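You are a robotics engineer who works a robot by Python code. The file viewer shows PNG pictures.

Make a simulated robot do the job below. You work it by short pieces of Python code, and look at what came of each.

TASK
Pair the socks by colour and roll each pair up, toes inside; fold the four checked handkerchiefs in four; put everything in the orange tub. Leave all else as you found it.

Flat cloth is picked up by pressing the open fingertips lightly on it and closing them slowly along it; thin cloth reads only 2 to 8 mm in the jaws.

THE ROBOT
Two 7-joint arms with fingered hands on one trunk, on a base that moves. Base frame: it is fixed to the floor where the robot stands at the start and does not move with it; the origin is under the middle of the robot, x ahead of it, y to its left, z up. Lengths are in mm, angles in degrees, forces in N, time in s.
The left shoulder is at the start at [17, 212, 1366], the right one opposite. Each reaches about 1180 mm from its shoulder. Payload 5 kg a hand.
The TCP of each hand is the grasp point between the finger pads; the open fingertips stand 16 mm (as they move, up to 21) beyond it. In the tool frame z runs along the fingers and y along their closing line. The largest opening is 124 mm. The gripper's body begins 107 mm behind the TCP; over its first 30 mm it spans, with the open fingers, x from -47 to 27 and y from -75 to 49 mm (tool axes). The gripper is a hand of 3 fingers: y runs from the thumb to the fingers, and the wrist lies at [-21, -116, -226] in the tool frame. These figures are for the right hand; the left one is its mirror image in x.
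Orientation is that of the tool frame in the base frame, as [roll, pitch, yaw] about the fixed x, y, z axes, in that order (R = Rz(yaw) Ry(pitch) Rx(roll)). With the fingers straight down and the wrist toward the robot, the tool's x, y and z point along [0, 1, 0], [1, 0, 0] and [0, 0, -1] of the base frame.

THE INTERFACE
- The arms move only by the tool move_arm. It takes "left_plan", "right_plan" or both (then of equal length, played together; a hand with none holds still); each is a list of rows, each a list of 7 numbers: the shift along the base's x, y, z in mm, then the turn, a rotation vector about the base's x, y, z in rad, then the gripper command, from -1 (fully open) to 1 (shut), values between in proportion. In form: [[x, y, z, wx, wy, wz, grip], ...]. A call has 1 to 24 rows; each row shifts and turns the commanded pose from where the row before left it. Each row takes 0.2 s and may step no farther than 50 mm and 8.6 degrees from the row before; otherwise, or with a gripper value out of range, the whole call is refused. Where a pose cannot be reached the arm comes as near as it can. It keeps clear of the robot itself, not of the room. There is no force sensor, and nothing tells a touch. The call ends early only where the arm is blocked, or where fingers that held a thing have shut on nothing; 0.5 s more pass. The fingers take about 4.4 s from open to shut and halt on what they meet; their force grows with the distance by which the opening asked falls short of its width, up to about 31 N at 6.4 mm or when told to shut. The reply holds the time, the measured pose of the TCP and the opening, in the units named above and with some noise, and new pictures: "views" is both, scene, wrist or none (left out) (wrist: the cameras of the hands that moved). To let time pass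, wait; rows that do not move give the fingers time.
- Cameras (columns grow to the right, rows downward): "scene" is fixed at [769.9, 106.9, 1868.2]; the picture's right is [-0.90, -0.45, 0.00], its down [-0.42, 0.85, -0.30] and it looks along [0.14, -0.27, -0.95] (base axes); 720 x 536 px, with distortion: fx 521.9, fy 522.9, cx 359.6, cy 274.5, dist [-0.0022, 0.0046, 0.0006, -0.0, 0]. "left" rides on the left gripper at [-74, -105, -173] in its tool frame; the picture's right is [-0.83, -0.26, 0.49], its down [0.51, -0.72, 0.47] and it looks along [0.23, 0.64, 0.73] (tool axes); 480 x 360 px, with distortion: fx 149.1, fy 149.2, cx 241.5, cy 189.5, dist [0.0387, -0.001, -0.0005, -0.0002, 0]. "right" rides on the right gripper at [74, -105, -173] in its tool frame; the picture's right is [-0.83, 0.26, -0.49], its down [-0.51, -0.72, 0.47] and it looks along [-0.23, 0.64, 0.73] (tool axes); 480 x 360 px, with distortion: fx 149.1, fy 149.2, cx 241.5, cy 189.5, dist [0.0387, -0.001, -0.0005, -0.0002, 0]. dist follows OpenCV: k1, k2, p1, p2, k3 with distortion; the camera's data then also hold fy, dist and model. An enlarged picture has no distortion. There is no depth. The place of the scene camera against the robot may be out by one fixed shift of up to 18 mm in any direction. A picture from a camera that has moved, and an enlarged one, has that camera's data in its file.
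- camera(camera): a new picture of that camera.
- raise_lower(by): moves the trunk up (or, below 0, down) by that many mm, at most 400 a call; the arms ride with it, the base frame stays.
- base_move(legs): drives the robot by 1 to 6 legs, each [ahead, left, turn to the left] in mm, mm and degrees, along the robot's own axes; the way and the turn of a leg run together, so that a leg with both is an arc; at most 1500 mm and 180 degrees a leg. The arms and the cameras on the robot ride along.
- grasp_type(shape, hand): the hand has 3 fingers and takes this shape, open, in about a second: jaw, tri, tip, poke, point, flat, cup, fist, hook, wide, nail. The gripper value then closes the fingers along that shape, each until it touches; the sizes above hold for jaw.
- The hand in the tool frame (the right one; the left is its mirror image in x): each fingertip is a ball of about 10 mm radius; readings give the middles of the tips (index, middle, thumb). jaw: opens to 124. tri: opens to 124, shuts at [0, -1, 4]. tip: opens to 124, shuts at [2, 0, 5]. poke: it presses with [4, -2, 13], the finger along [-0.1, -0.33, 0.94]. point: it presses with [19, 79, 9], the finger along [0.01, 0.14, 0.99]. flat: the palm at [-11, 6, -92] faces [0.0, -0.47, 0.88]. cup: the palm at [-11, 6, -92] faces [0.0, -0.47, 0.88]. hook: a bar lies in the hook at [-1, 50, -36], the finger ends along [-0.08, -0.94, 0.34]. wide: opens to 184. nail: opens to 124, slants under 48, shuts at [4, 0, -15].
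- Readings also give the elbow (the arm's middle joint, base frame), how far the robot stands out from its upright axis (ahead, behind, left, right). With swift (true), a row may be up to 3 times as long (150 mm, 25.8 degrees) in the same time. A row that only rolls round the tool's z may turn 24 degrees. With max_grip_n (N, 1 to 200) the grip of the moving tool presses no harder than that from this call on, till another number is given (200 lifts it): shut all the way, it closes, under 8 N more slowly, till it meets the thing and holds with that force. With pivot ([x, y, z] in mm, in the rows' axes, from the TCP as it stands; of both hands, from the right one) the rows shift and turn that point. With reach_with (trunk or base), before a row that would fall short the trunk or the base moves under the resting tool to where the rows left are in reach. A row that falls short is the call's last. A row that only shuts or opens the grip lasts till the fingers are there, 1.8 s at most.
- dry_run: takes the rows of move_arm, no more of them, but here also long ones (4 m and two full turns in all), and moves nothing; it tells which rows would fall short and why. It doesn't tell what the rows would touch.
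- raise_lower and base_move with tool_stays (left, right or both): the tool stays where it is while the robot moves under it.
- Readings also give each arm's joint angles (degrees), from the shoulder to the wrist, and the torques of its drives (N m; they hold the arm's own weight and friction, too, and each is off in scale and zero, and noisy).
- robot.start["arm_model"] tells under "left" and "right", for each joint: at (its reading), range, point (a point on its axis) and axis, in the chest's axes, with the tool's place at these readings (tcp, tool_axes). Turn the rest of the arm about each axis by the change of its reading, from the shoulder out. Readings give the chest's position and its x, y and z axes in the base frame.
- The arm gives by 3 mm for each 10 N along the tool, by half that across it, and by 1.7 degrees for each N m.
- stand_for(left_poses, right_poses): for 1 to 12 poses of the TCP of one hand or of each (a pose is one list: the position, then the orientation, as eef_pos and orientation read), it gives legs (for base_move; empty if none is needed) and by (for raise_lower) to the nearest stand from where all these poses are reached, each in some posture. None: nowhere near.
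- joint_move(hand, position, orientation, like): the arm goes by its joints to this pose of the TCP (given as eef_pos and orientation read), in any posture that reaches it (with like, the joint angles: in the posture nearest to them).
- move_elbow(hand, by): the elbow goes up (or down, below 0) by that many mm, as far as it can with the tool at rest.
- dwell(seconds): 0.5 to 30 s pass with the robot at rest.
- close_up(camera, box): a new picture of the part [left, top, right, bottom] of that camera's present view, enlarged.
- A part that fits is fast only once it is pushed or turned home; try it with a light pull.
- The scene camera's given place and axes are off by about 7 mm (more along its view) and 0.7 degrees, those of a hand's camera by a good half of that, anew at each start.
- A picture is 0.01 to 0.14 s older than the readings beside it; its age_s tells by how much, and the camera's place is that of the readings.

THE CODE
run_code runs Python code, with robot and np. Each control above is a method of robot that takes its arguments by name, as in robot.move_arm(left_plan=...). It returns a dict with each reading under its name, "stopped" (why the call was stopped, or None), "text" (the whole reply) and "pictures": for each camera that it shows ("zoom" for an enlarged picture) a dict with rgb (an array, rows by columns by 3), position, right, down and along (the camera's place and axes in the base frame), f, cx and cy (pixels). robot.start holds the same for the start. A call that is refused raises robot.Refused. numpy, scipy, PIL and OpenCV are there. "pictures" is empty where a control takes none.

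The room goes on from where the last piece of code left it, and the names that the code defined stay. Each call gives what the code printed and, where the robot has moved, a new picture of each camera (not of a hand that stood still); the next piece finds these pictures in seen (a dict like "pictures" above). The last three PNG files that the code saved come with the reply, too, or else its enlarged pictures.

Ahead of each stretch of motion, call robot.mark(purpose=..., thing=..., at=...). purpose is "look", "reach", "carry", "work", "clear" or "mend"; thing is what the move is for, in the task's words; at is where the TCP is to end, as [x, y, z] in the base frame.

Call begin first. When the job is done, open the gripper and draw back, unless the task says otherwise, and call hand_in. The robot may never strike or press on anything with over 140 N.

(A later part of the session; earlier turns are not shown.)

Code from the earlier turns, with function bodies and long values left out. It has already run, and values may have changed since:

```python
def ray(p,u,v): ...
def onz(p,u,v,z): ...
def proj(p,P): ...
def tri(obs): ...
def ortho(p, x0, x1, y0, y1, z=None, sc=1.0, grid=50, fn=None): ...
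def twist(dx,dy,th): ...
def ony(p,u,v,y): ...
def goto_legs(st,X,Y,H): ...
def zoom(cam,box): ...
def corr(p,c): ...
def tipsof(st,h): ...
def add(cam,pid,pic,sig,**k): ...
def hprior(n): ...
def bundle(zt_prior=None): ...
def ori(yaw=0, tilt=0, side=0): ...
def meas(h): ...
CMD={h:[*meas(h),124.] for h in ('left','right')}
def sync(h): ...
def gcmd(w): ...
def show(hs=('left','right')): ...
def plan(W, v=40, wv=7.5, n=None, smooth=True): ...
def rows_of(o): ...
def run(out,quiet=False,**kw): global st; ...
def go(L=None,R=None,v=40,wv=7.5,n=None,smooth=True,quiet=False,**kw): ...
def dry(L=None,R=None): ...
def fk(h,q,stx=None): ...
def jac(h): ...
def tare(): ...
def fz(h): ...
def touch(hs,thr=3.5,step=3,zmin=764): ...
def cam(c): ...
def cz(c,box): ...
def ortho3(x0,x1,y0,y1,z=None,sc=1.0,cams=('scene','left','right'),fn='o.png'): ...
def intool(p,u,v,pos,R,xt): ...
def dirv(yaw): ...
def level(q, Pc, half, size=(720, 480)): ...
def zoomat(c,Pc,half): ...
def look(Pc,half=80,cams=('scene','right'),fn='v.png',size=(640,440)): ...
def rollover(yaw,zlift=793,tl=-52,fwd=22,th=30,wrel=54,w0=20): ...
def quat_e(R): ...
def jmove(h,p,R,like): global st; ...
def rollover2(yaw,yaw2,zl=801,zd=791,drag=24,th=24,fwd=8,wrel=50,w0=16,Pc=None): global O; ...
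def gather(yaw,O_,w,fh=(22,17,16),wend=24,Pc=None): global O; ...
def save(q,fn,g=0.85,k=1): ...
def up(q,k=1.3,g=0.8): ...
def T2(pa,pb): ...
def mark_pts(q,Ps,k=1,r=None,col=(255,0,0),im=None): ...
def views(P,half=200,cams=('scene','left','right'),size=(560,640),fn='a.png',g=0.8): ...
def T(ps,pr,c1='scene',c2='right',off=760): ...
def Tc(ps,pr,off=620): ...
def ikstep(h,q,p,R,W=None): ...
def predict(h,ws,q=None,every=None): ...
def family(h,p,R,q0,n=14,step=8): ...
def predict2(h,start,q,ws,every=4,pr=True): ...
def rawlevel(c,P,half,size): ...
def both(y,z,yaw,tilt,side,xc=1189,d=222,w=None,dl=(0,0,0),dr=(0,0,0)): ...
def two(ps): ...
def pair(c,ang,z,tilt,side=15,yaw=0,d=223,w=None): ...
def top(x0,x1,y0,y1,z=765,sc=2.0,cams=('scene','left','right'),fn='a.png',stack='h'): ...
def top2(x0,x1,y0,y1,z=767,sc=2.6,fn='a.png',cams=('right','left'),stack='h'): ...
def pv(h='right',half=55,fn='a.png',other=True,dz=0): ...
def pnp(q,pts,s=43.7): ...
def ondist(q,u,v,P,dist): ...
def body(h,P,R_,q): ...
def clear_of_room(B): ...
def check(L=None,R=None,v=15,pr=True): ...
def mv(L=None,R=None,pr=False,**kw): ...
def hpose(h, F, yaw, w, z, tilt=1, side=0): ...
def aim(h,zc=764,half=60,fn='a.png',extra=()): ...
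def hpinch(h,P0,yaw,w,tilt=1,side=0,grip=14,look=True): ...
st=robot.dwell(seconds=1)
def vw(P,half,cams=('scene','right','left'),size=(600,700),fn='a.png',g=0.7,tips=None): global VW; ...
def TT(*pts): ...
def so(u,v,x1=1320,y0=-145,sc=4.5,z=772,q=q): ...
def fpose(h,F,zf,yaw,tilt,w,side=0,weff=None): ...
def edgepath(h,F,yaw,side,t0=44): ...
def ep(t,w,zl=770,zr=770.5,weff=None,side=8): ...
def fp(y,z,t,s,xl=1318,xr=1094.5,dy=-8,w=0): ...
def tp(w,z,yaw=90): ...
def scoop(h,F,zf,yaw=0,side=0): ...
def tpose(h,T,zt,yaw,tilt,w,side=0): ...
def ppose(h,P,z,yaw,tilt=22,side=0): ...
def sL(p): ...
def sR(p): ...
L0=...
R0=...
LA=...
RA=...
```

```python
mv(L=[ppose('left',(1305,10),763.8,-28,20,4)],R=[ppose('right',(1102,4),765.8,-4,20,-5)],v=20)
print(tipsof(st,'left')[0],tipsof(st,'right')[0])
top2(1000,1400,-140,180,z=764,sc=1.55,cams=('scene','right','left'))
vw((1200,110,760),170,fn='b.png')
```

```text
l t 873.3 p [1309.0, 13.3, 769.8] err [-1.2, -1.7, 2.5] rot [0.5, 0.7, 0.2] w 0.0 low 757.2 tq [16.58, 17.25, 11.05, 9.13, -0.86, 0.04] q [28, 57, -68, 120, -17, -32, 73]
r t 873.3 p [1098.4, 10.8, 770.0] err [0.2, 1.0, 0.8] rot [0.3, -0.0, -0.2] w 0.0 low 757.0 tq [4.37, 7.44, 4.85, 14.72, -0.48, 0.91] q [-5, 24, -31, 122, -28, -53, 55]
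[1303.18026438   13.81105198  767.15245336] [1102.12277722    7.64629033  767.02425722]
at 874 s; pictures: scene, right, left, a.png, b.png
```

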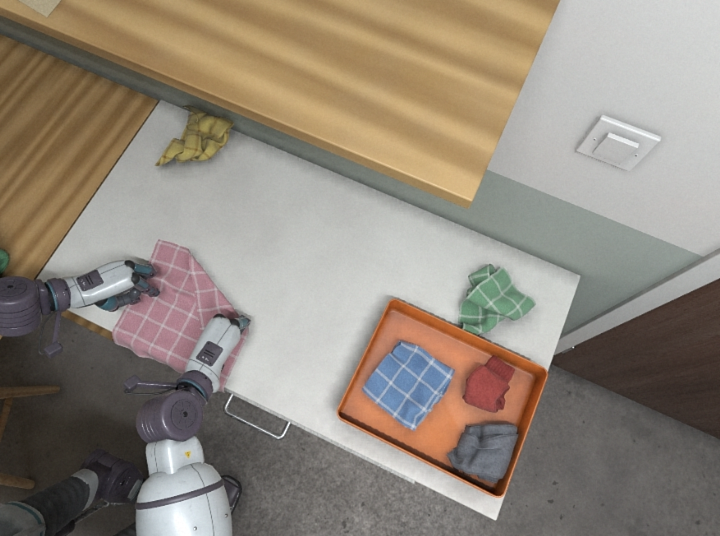

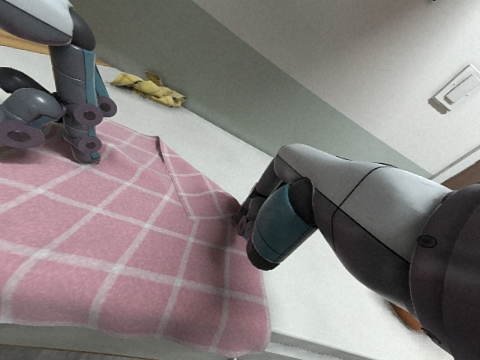

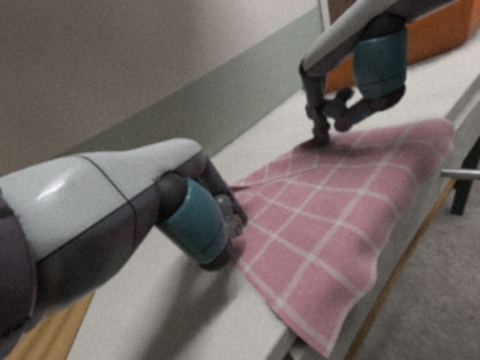

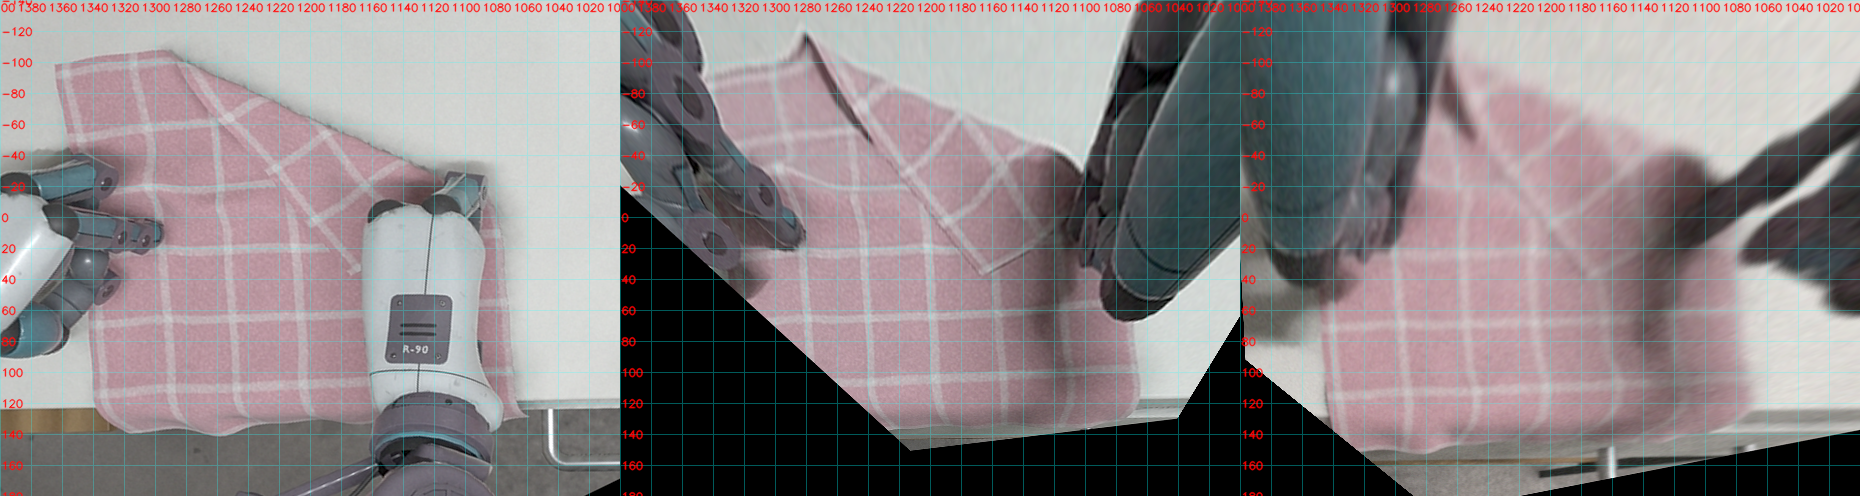

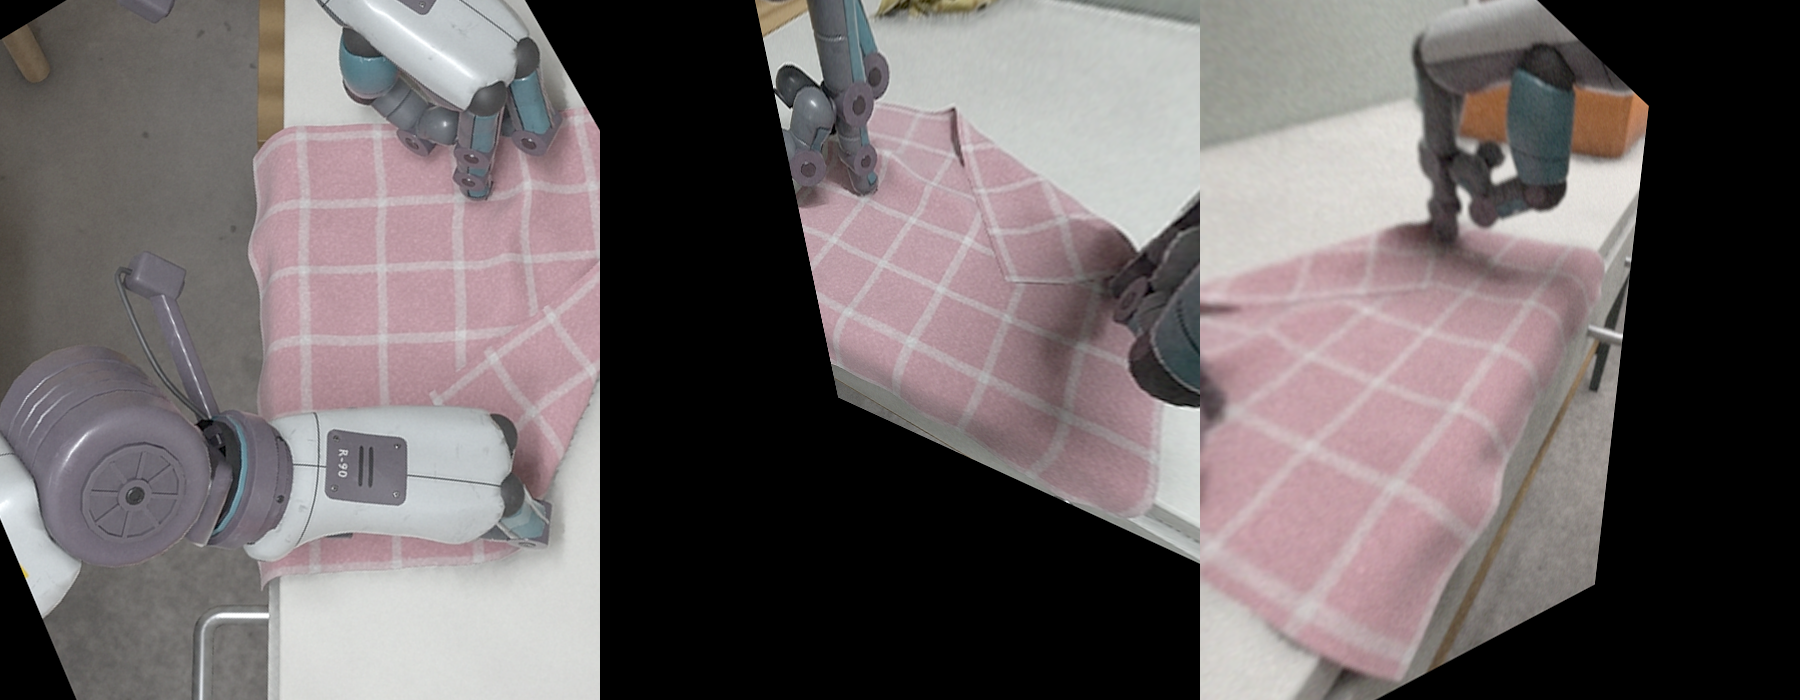

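```python
mv(L=[ppose('left',(1305,-4),763.8,-28,20,4),ppose('left',(1307,0),790,-24,20,5),ppose('left',(1314,70),850,-10,22,8)],R=[ppose('right',(1102,-5),765.8,-4,20,-5),ppose('right',(1101,-1),790,-3,20,-5),ppose('right',(1094,60),850,0,22,-6)],n=[2,2,3],quiet=True)
robot.mark(purpose='reach',thing='pink handkerchief',at=[1090,126,757])
for h in ('right','left'):
    st=robot.grasp_type(shape='jaw',hand=h); CMD[h][2]=124
top2(1000,1400,-140,180,z=764,sc=2.3,cams=('scene','right'))
```

```text
at 879 s; pictures: scene, right, left, a.png
```

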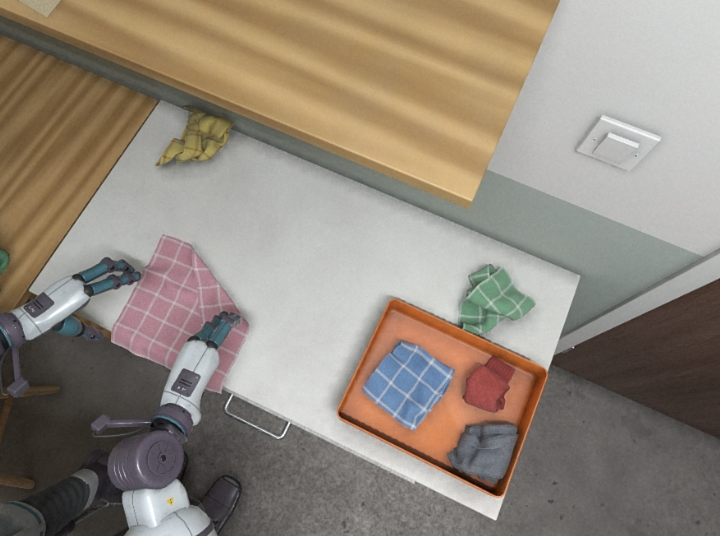

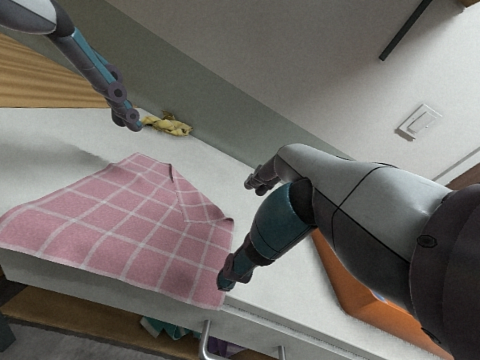

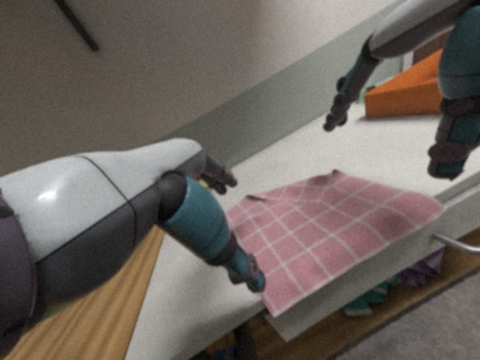

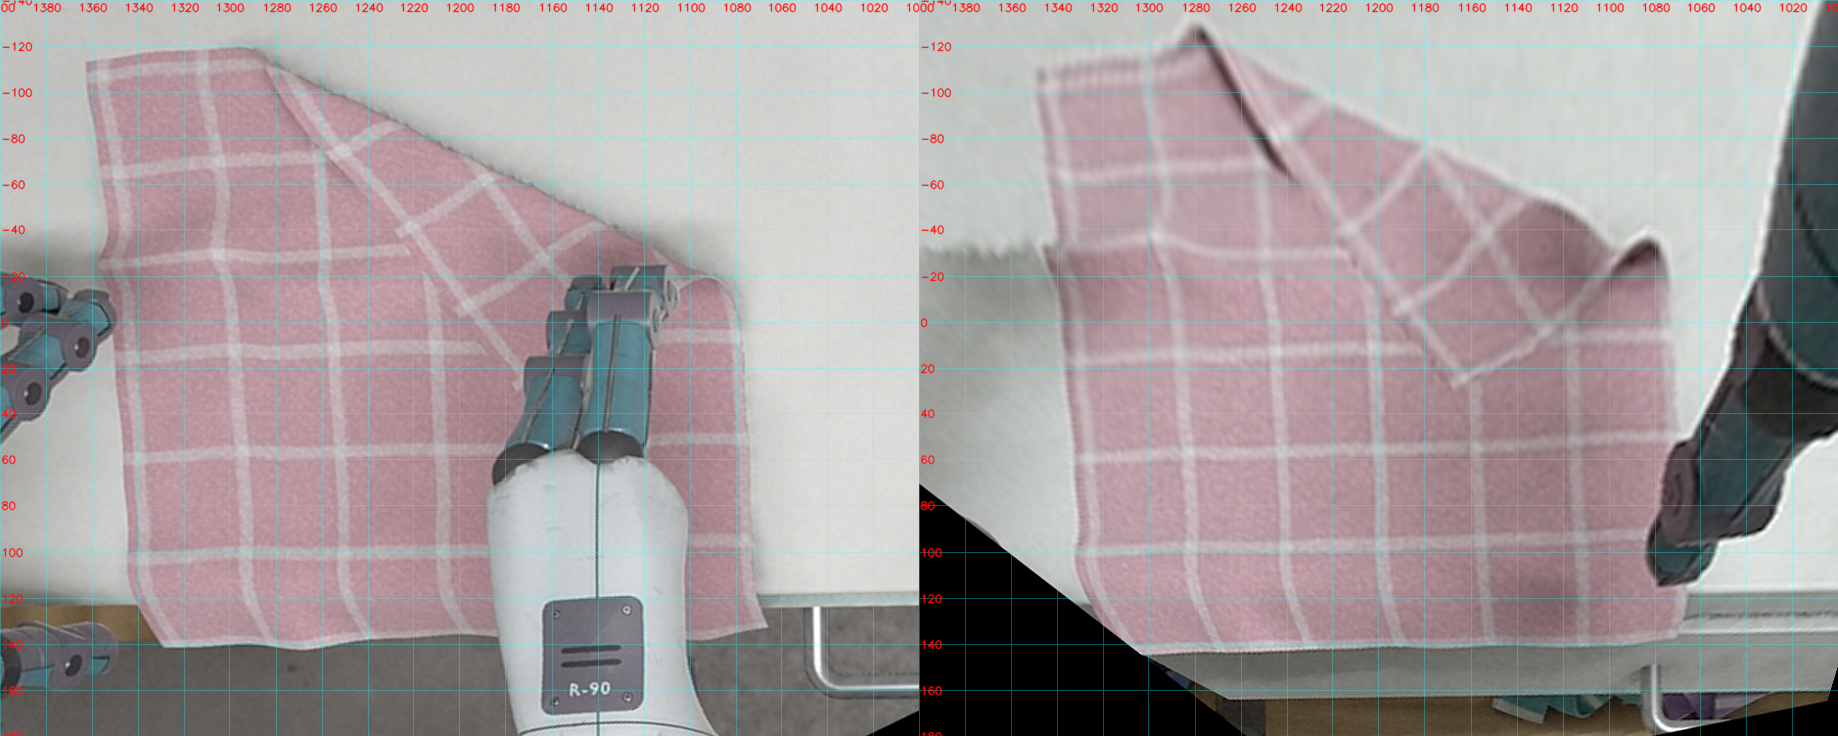

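```python
FL=(1322,119); FR=(1088,109)
def ep2(t,w,dy=0,zl=767.3,zr=766.3,weff=None,sl=5,sr=-4): return fpose('left',(FL[0],FL[1]+dy),zl,0,t,w,sl,weff),fpose('right',(FR[0],FR[1]+dy),zr,0,t,w,sr,weff)
mv(**two([ep2(40,60,-10,835,835),ep2(48,38,0,790,790),ep2(48,38,0,783,783)]),n=[11,6,2],quiet=True,pr=True); tare()
mv(**two([ep2(48,38)]),n=[3]); print(fz('left'),fz('right'))
mv(**two([ep2(58,24,1),ep2(58,12,2.5)]),n=[4,3])
vw((1322,130,760),45,fn='b.png')
vw((1090,125,760),45,fn='c.png')
```

```text
l OK  end [-2, 47, -65, 116, -87, -66, 114] margin [64, 70, 82, 7, 77, 49, 58] j6 -66.0 -54.0 step 8.9 err 0.0 room 136
r OK  end [-28, 20, -25, 116, -111, -31, 118] margin [34, 38, 117, 8, 53, 60, 54] j6 -55.0 -22.0 step 14.4 err 0.0001 room 136
arms apart 55 tcp dist 225..228 end 225
l t 885.1 p [1316.8, 141.6, 750.6] err [-0.2, -2.1, 1.7] rot [0.1, 0.5, 0.0] w 36.7 low 716.2 tq [2.43, 12.17, 3.11, 12.07, -1.08, -0.45] q [0, 46, -66, 114, -87, -67, 116]
r t 885.1 p [1092.3, 133.8, 748.9] err [0.4, 1.1, 1.0] rot [-0.2, 0.1, -0.1] w 38.5 low 714.6 tq [-8.39, 6.05, 0.85, 14.28, -0.41, -0.33] q [-26, 23, -29, 113, -110, -35, 119]
2.5 3.4
l t 886.9 p [1316.7, 133.7, 757.0] err [-0.3, -2.1, 0.9] rot [0.1, 0.5, -0.2] w 16.7 low 730.6 tq [3.39, 11.91, 2.69, 11.47, -1.71, -0.91] q [0, 44, -67, 108, -98, -71, 123]
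r t 886.9 p [1093.0, 124.9, 755.7] err [1.1, 0.2, 0.6] rot [-0.1, 0.1, -0.1] w 16.0 low 730.1 tq [-6.71, 7.27, 2.04, 14.03, -0.5, -0.86] q [-22, 25, -34, 108, -121, -46, 130]
at 888 s; pictures: scene, right, left, b.png, c.png
```

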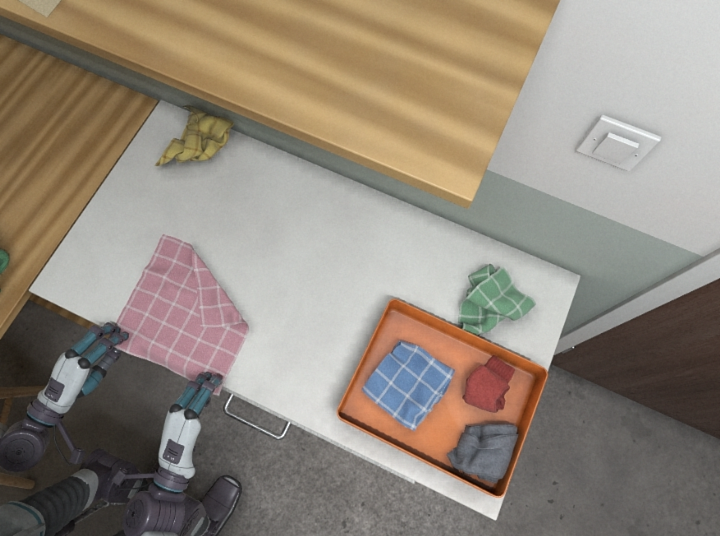

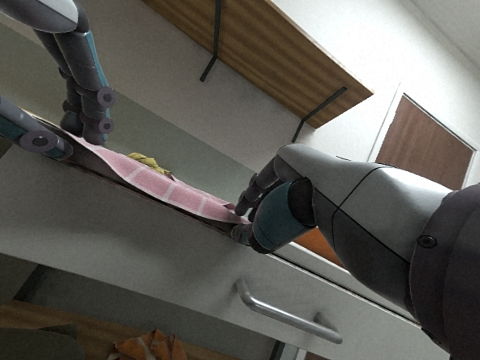

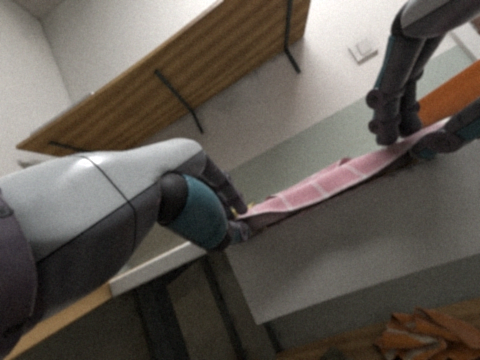

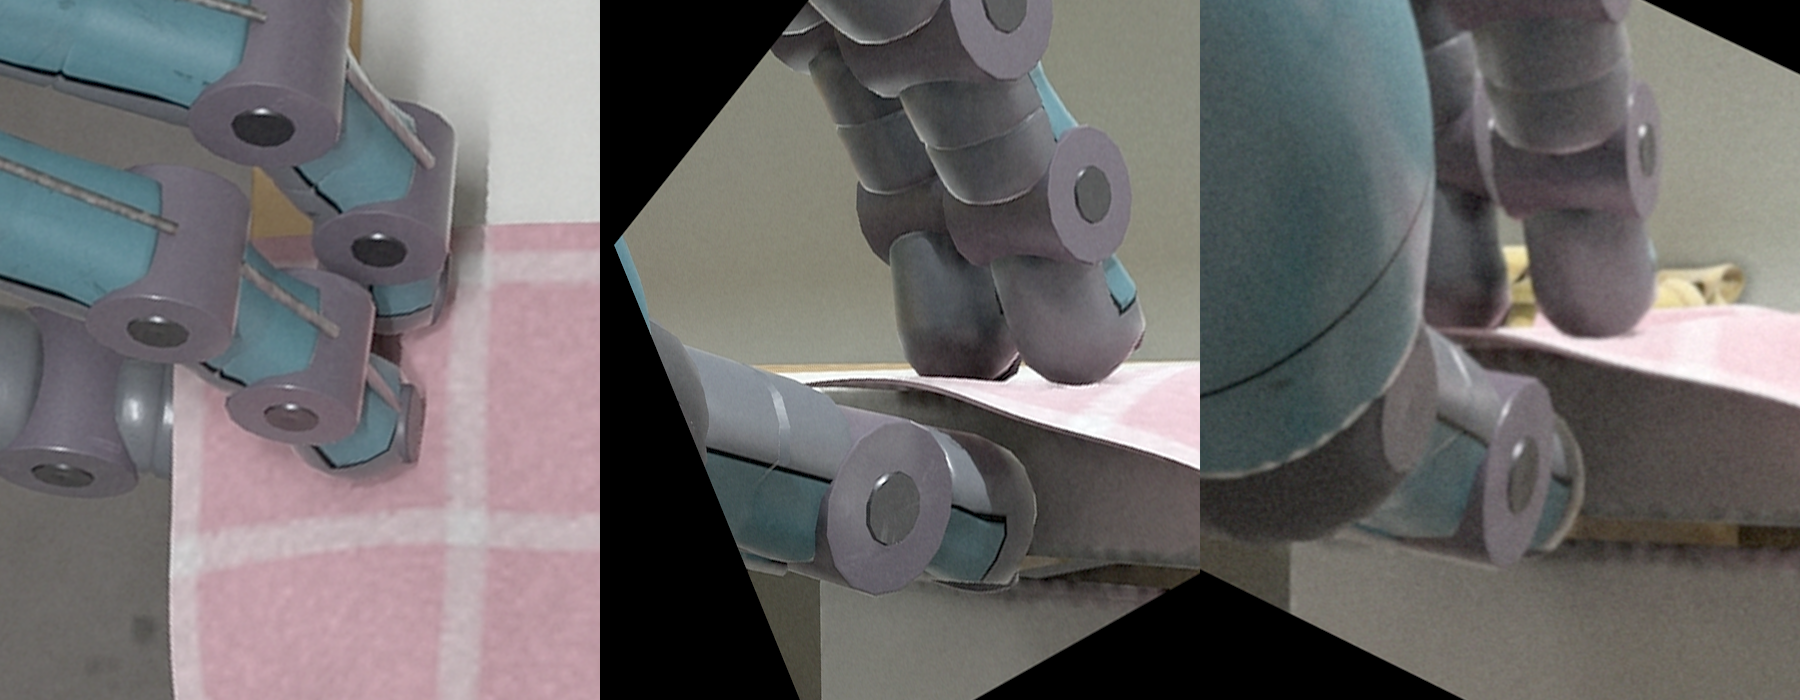

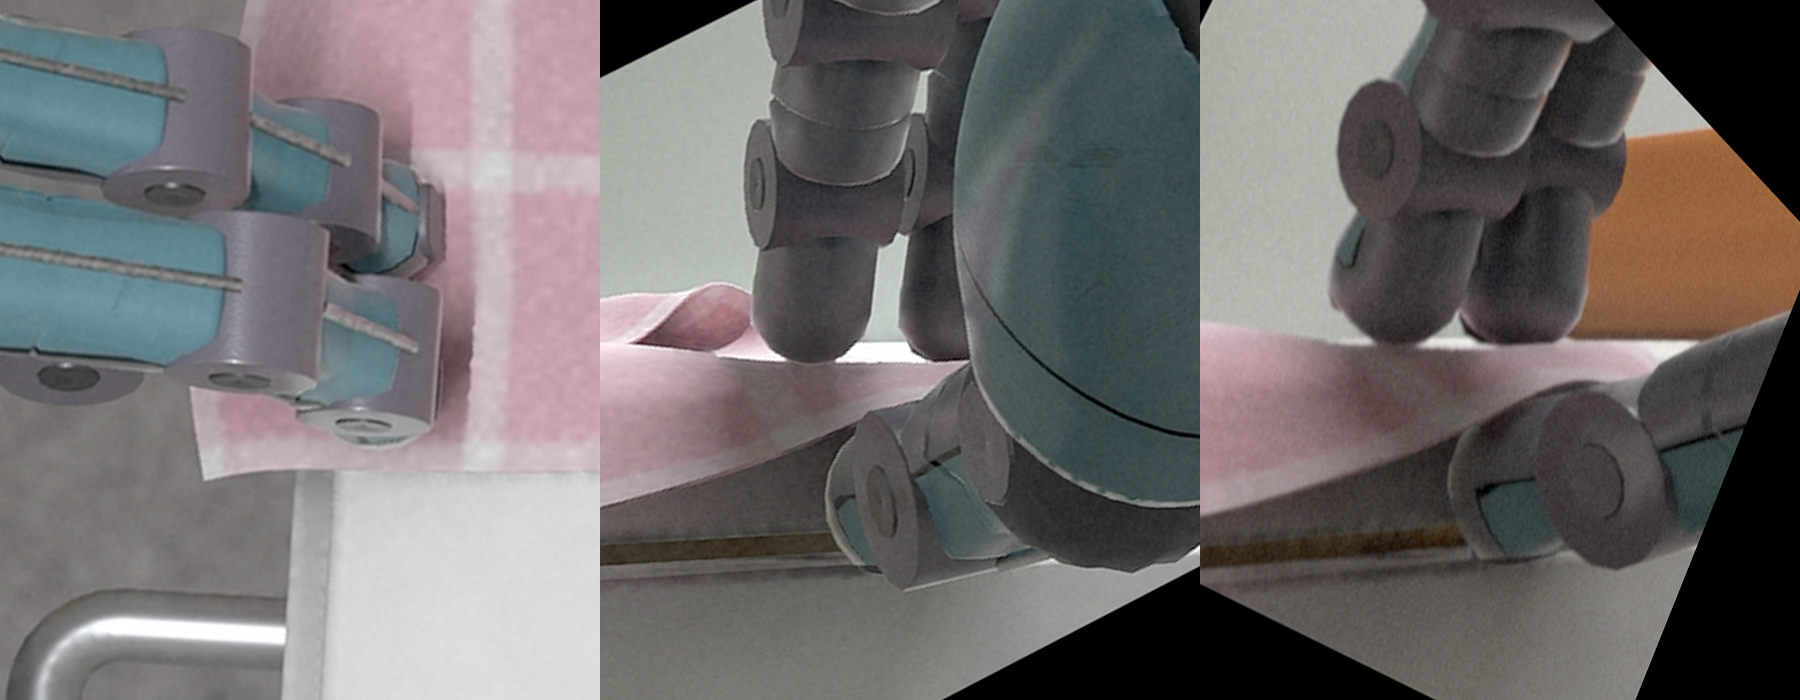

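```python
mv(**two([ep2(54,0,4,767.8,766.8,weff=1),ep2(53,0,4,768.3,767.3,weff=-1)]),n=[3,3],max_grip_n=15)
def fp(y,z,t,s,xl=1317,xr=1092,dy=-9,w=0): return ((xl,y+1.5,z),ori(0,t,s),w),((xr,y+dy,z+1),ori(0,t,-s),w)
W=two([fp(150,800,50,8),fp(168,925,48,12),fp(172,850,46,12),fp(165,805,40,12),fp(90,815,15,12),fp(-40,815,-12,10),fp(-150,812,-18,10)])
check(**W)
```

```text
l t 889.9 p [1316.4, 131.7, 764.4] err [-0.6, -2.6, 0.9] rot [0.1, 0.2, -0.0] w 6.7 low 748.3 tq [4.92, 13.39, 2.29, 12.95, -1.89, -0.95] q [0, 46, -66, 113, -92, -68, 118]
r t 889.9 p [1092.0, 123.6, 763.0] err [0.1, 0.4, 0.5] rot [-0.1, -0.1, -0.1] w 5.4 low 745.1 tq [-6.72, 6.58, 1.51, 15.42, -0.7, -1.05] q [-24, 24, -31, 112, -115, -40, 124]
l OK  end [50, 40, -59, 99, 43, -71, 55] margin [62, 63, 81, 5, 72, 44, 54] j6 -71.0 -59.0 step 8.3 err 0.0001 room 102
r OK  end [36, 26, -35, 98, 31, -83, 40] margin [28, 45, 112, 5, 49, 32, 49] j6 -83.0 -19.0 step 18.6 err 0.0001 room 103
arms apart 55 tcp dist 225..225 end 225
at 890 s; pictures: scene, right, left
```

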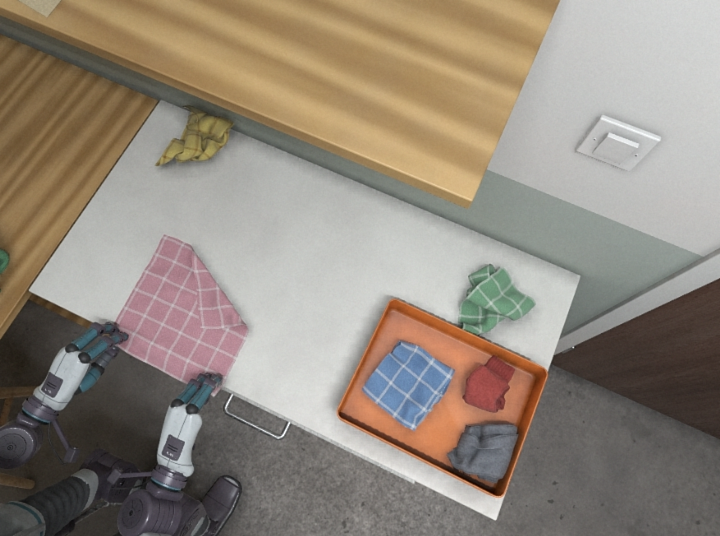

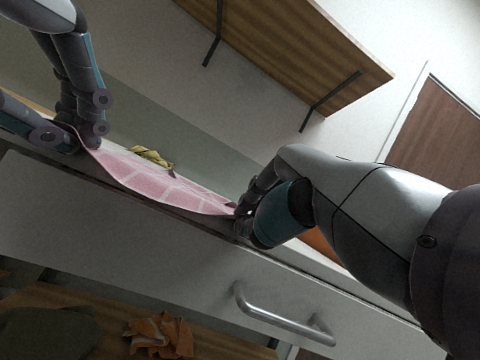

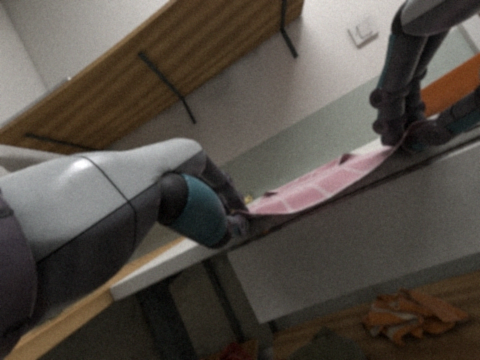

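```python
def fq(y,z,t,sl=10,sr=-4,xl=1317,xr=1092,dy=-9,w=0): return ((xl,y+1.5,z),ori(0,t,sl),w),((xr,y+dy,z+1),ori(0,t,sr),w)
robot.mark(purpose='work',thing='pink handkerchief',at=[1092,156,806])
W=two([fq(148,800,50,7),fq(168,920,46),fq(172,850,44),fq(165,805,40)])
mv(**W,v=26,pr=True)
robot.dwell(seconds=0.7)
vw((1205,135,700),190,fn='b.png')
```

```text
l OK  end [-2, 53, -65, 127, -77, -63, 110] margin [62, 69, 81, 4, 72, 47, 54] j6 -68.0 -63.0 step 2.8 err 0.0001 room 474
r OK  end [-36, 14, -19, 127, -85, -21, 88] margin [27, 37, 116, 4, 49, 76, 49] j6 -39.0 -21.0 step 5.0 err 0.0001 room 245
arms apart 55 tcp dist 225..225 end 225
l t 893.6 p [1316.7, 164.5, 805.9] err [-0.3, -2.0, 0.9] rot [0.2, 0.3, 0.1] w 5.9 low 790.8 tq [3.46, 15.15, 2.56, 14.23, -2.01, -0.49] q [-1, 53, -66, 127, -76, -63, 110]
r t 893.6 p [1092.5, 156.5, 805.9] err [0.5, 0.5, -0.1] rot [0.2, 0.1, -0.1] w 0.0 low 790.7 tq [-9.91, 4.48, 1.01, 16.93, -0.58, 0.3] q [-34, 17, -22, 127, -84, -24, 89]
at 896 s; pictures: scene, right, left, b.png
```

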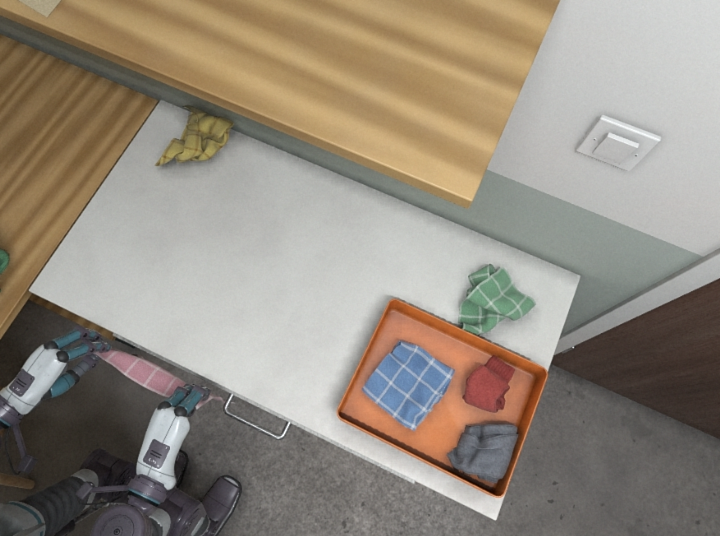

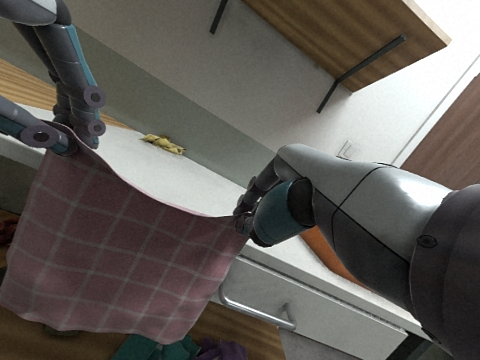

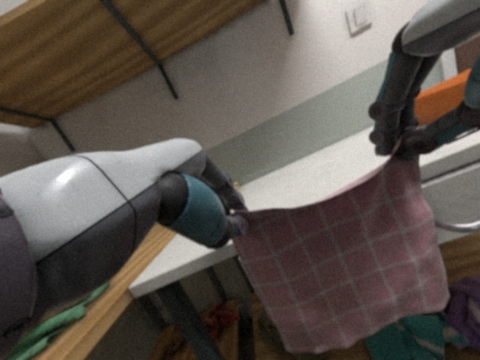

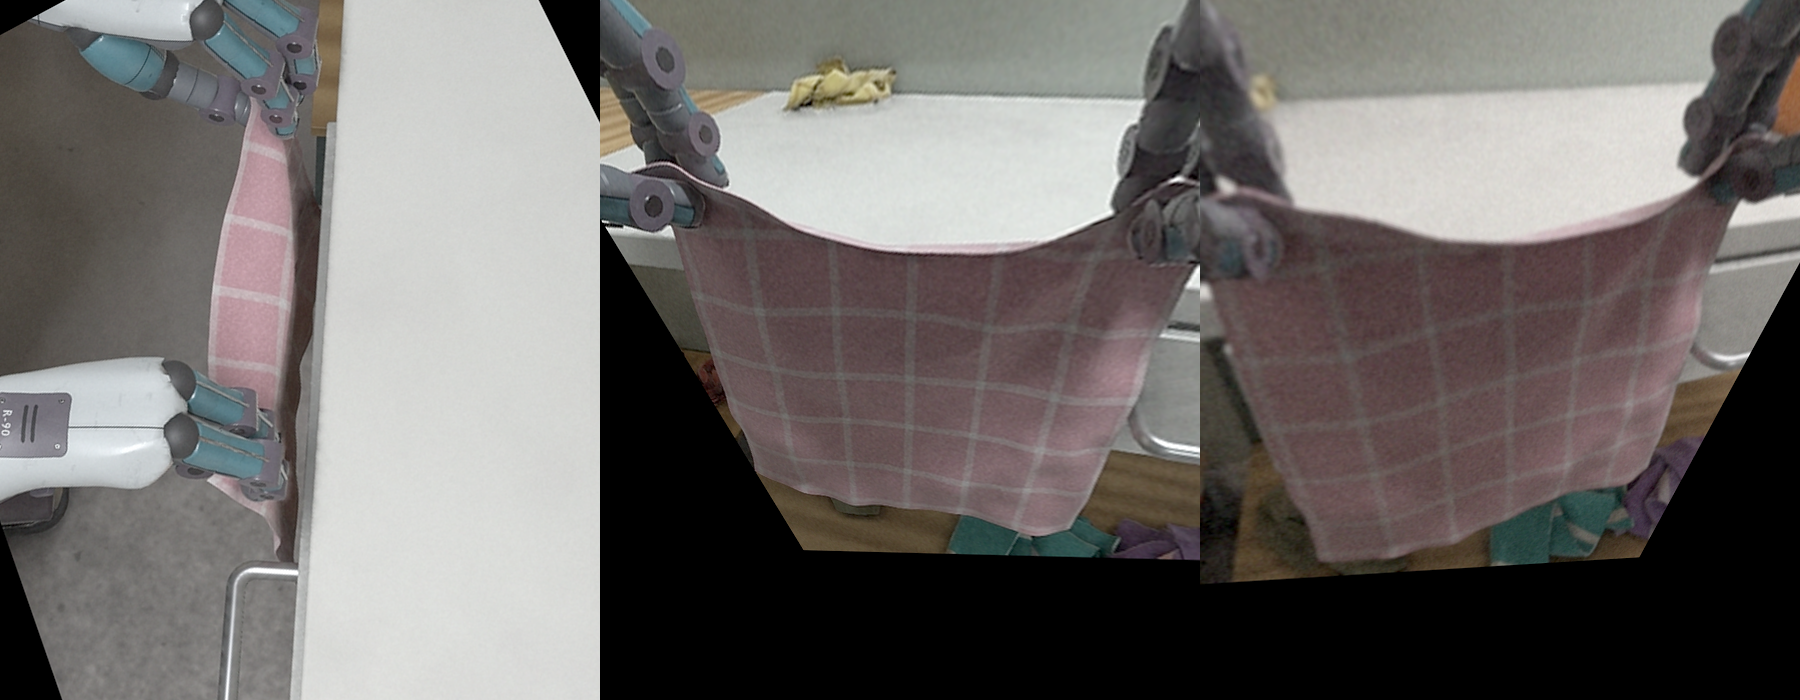

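```python
robot.mark(purpose='work',thing='pink handkerchief',at=[1091,-150,808])
W=two([fq(95,812,18,10,-4,1318.5,1090.5),fq(-30,808,-8,10,-8,1319,1091),fq(-141,806,-16,10,-9,1319.5,1091.5)])
mv(**W,v=24,pr=True)
top2(1030,1400,-180,150,z=764,sc=1.68,cams=('scene','right','left'))
```

```text
l OK  end [48, 41, -58, 101, 41, -70, 56] margin [64, 64, 81, 10, 88, 45, 62] j6 -70.0 -60.0 step 8.1 err 0.0 room 98
r OK  end [29, 19, -26, 100, 23, -86, 33] margin [32, 40, 119, 11, 80, 29, 83] j6 -86.0 -24.0 step 16.9 err 0.0001 room 99
arms apart 71 tcp dist 225..228 end 228
l t 901.1 p [1318.9, -141.2, 807.2] err [-0.6, -1.7, 1.2] rot [0.1, 0.3, 0.4] w 4.9 low 789.4 tq [32.7, 9.24, 15.49, 8.75, -0.93, 0.73] q [47, 40, -58, 101, 41, -70, 56]
r t 901.1 p [1091.7, -150.1, 806.2] err [0.2, -0.1, -0.8] rot [0.0, -0.2, 0.1] w 0.0 low 788.7 tq [28.77, 6.01, 8.92, 13.89, 0.21, 1.09] q [30, 20, -26, 100, 23, -85, 33]
at 903 s; pictures: scene, right, left, a.png
```

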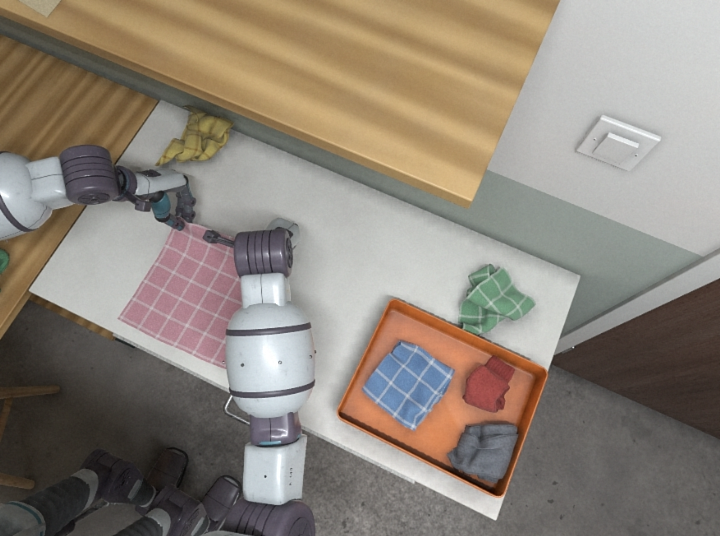

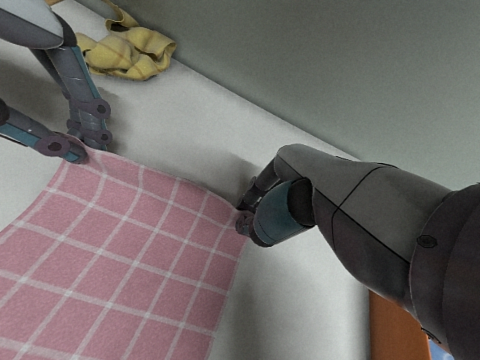

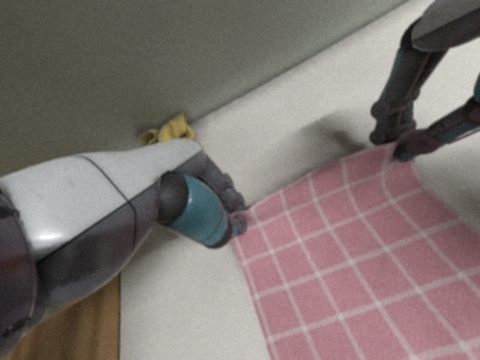

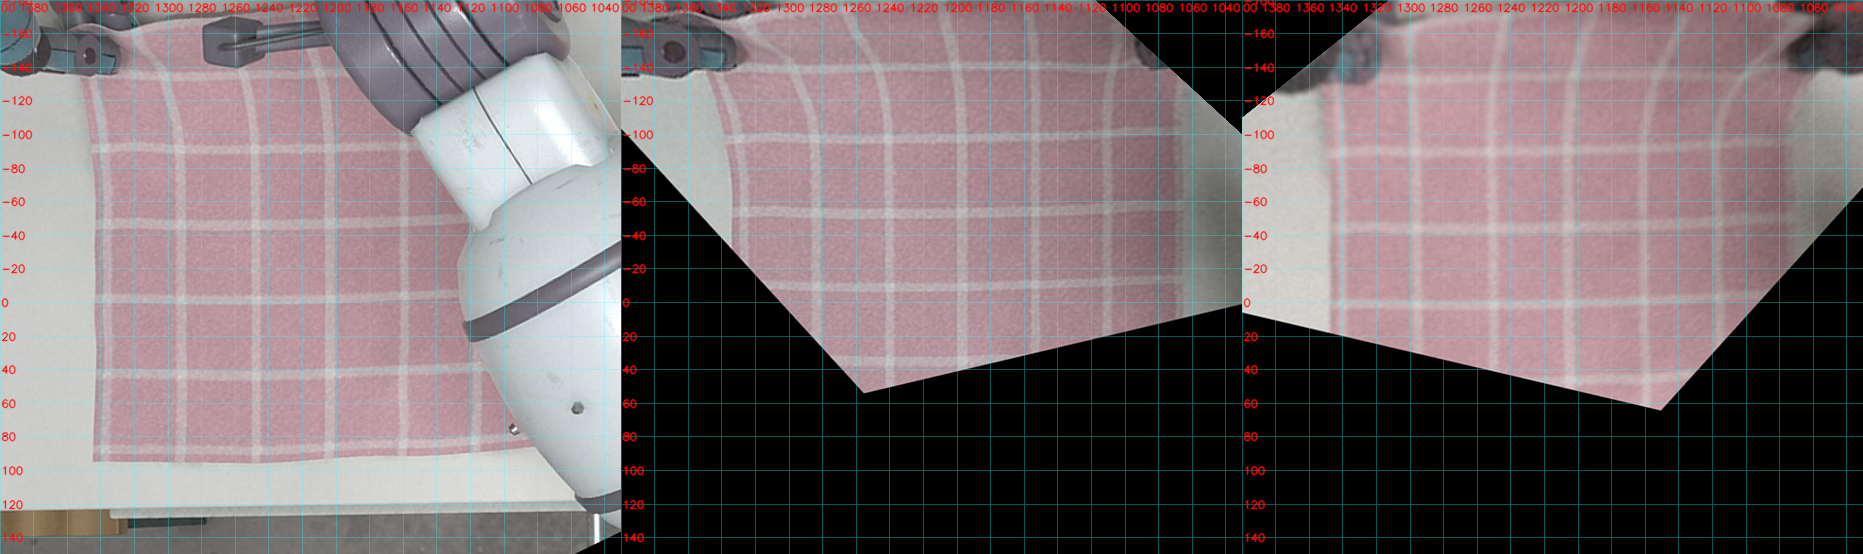

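```python
robot.mark(purpose='work',thing='pink handkerchief',at=[1091,43,793])
W=two([fq(-92,838,-6,10,-8,1319.5,1091.5,-10),fq(-44,845,2,10,-7,1319.5,1091.5,-12),fq(10,827,14,10,-6,1319.5,1091,-14),fq(48,794,24,10,-5,1319.5,1091,-15)])
mv(**W,v=22,pr=True)
top2(1030,1400,-80,130,z=765,sc=2.55,cams=('scene','right'))
vw((1205,50,775),150,fn='b.png')
```

```text
l OK  end [12, 52, -59, 127, -36, -56, 92] margin [78, 63, 88, 15, 124, 45, 80] j6 -70.0 -56.0 step 6.8 err 0.0 room 83
r OK  end [-10, 25, -27, 126, -29, -46, 52] margin [56, 43, 119, 16, 135, 30, 120] j6 -85.0 -46.0 step 5.2 err 0.0 room 86
arms apart 78 tcp dist 228..229 end 229
l t 906.7 p [1318.9, 48.1, 795.7] err [-0.6, -1.4, 1.7] rot [0.2, 0.4, 0.1] w 4.9 low 781.9 tq [12.73, 14.83, 10.72, 11.69, -1.84, 0.3] q [13, 52, -59, 127, -36, -56, 92]
r t 906.7 p [1091.3, 33.5, 794.4] err [0.3, 0.5, -0.6] rot [-0.1, 0.1, -0.1] w 0.0 low 780.2 tq [3.11, 8.02, 4.6, 16.92, -0.73, 1.41] q [-10, 25, -27, 126, -29, -46, 52]
at 911 s; pictures: scene, right, left, a.png, b.png
```

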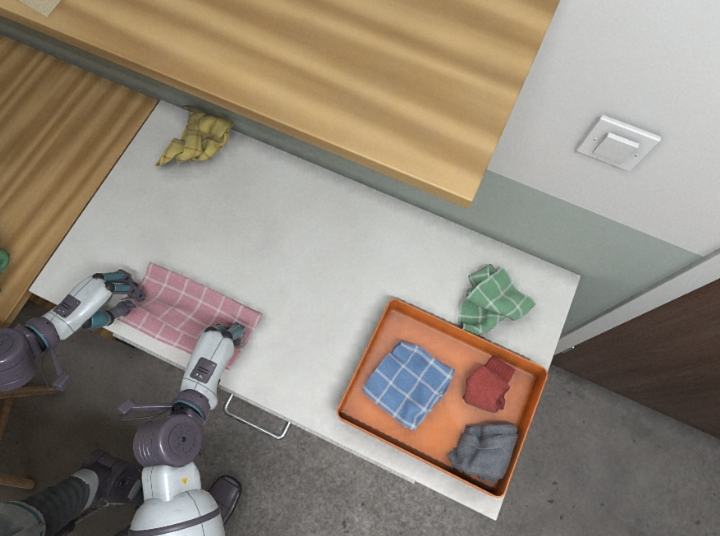

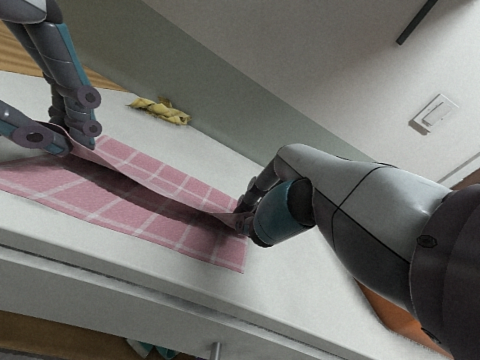

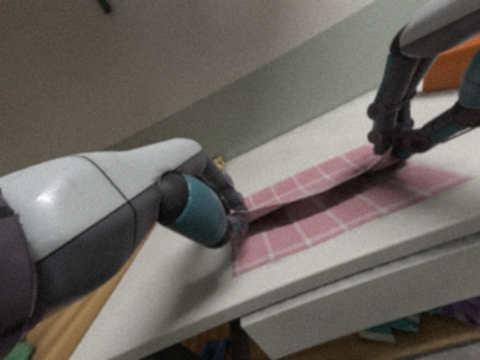

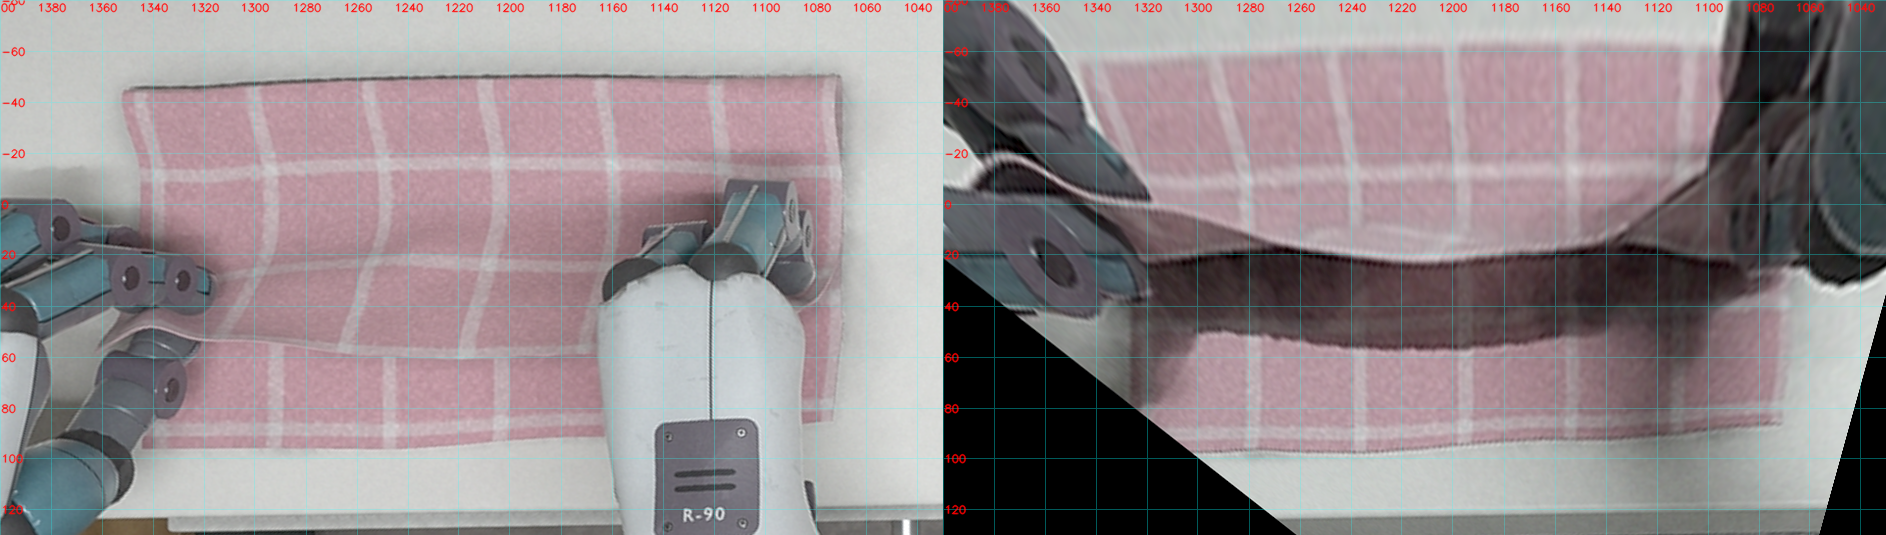

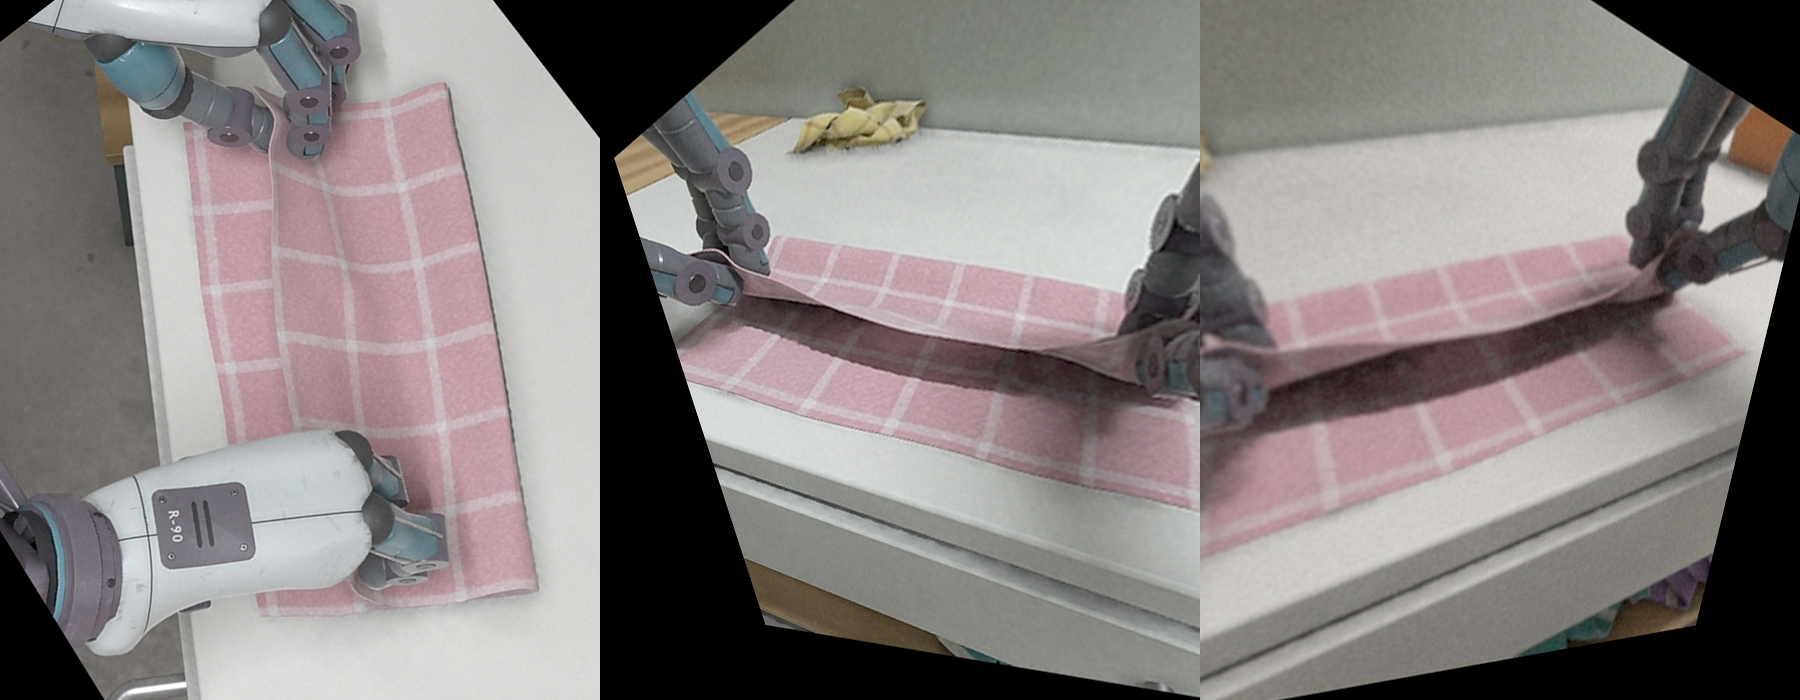

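```python
mv(L=[((1319,65.5,792),None,0)],R=[((1091,43,792.5),None,0)],n=[3])
top2(1030,1400,-80,130,z=765,sc=2.55,cams=('scene','right'))
```

```text
l t 916.7 p [1318.8, 63.0, 792.9] err [-0.2, -2.5, 0.9] rot [0.3, 0.4, 0.1] w 4.9 low 779.3 tq [11.67, 15.72, 9.87, 13.8, -1.87, 0.34] q [11, 52, -59, 128, -37, -56, 93]
r t 916.7 p [1091.3, 42.6, 793.1] err [0.3, -0.4, 0.6] rot [-0.0, -0.0, -0.1] w 0.0 low 779.0 tq [2.87, 8.37, 4.65, 17.11, -0.5, 1.26] q [-12, 25, -27, 126, -30, -46, 53]
at 918 s; pictures: scene, right, left, a.png
```

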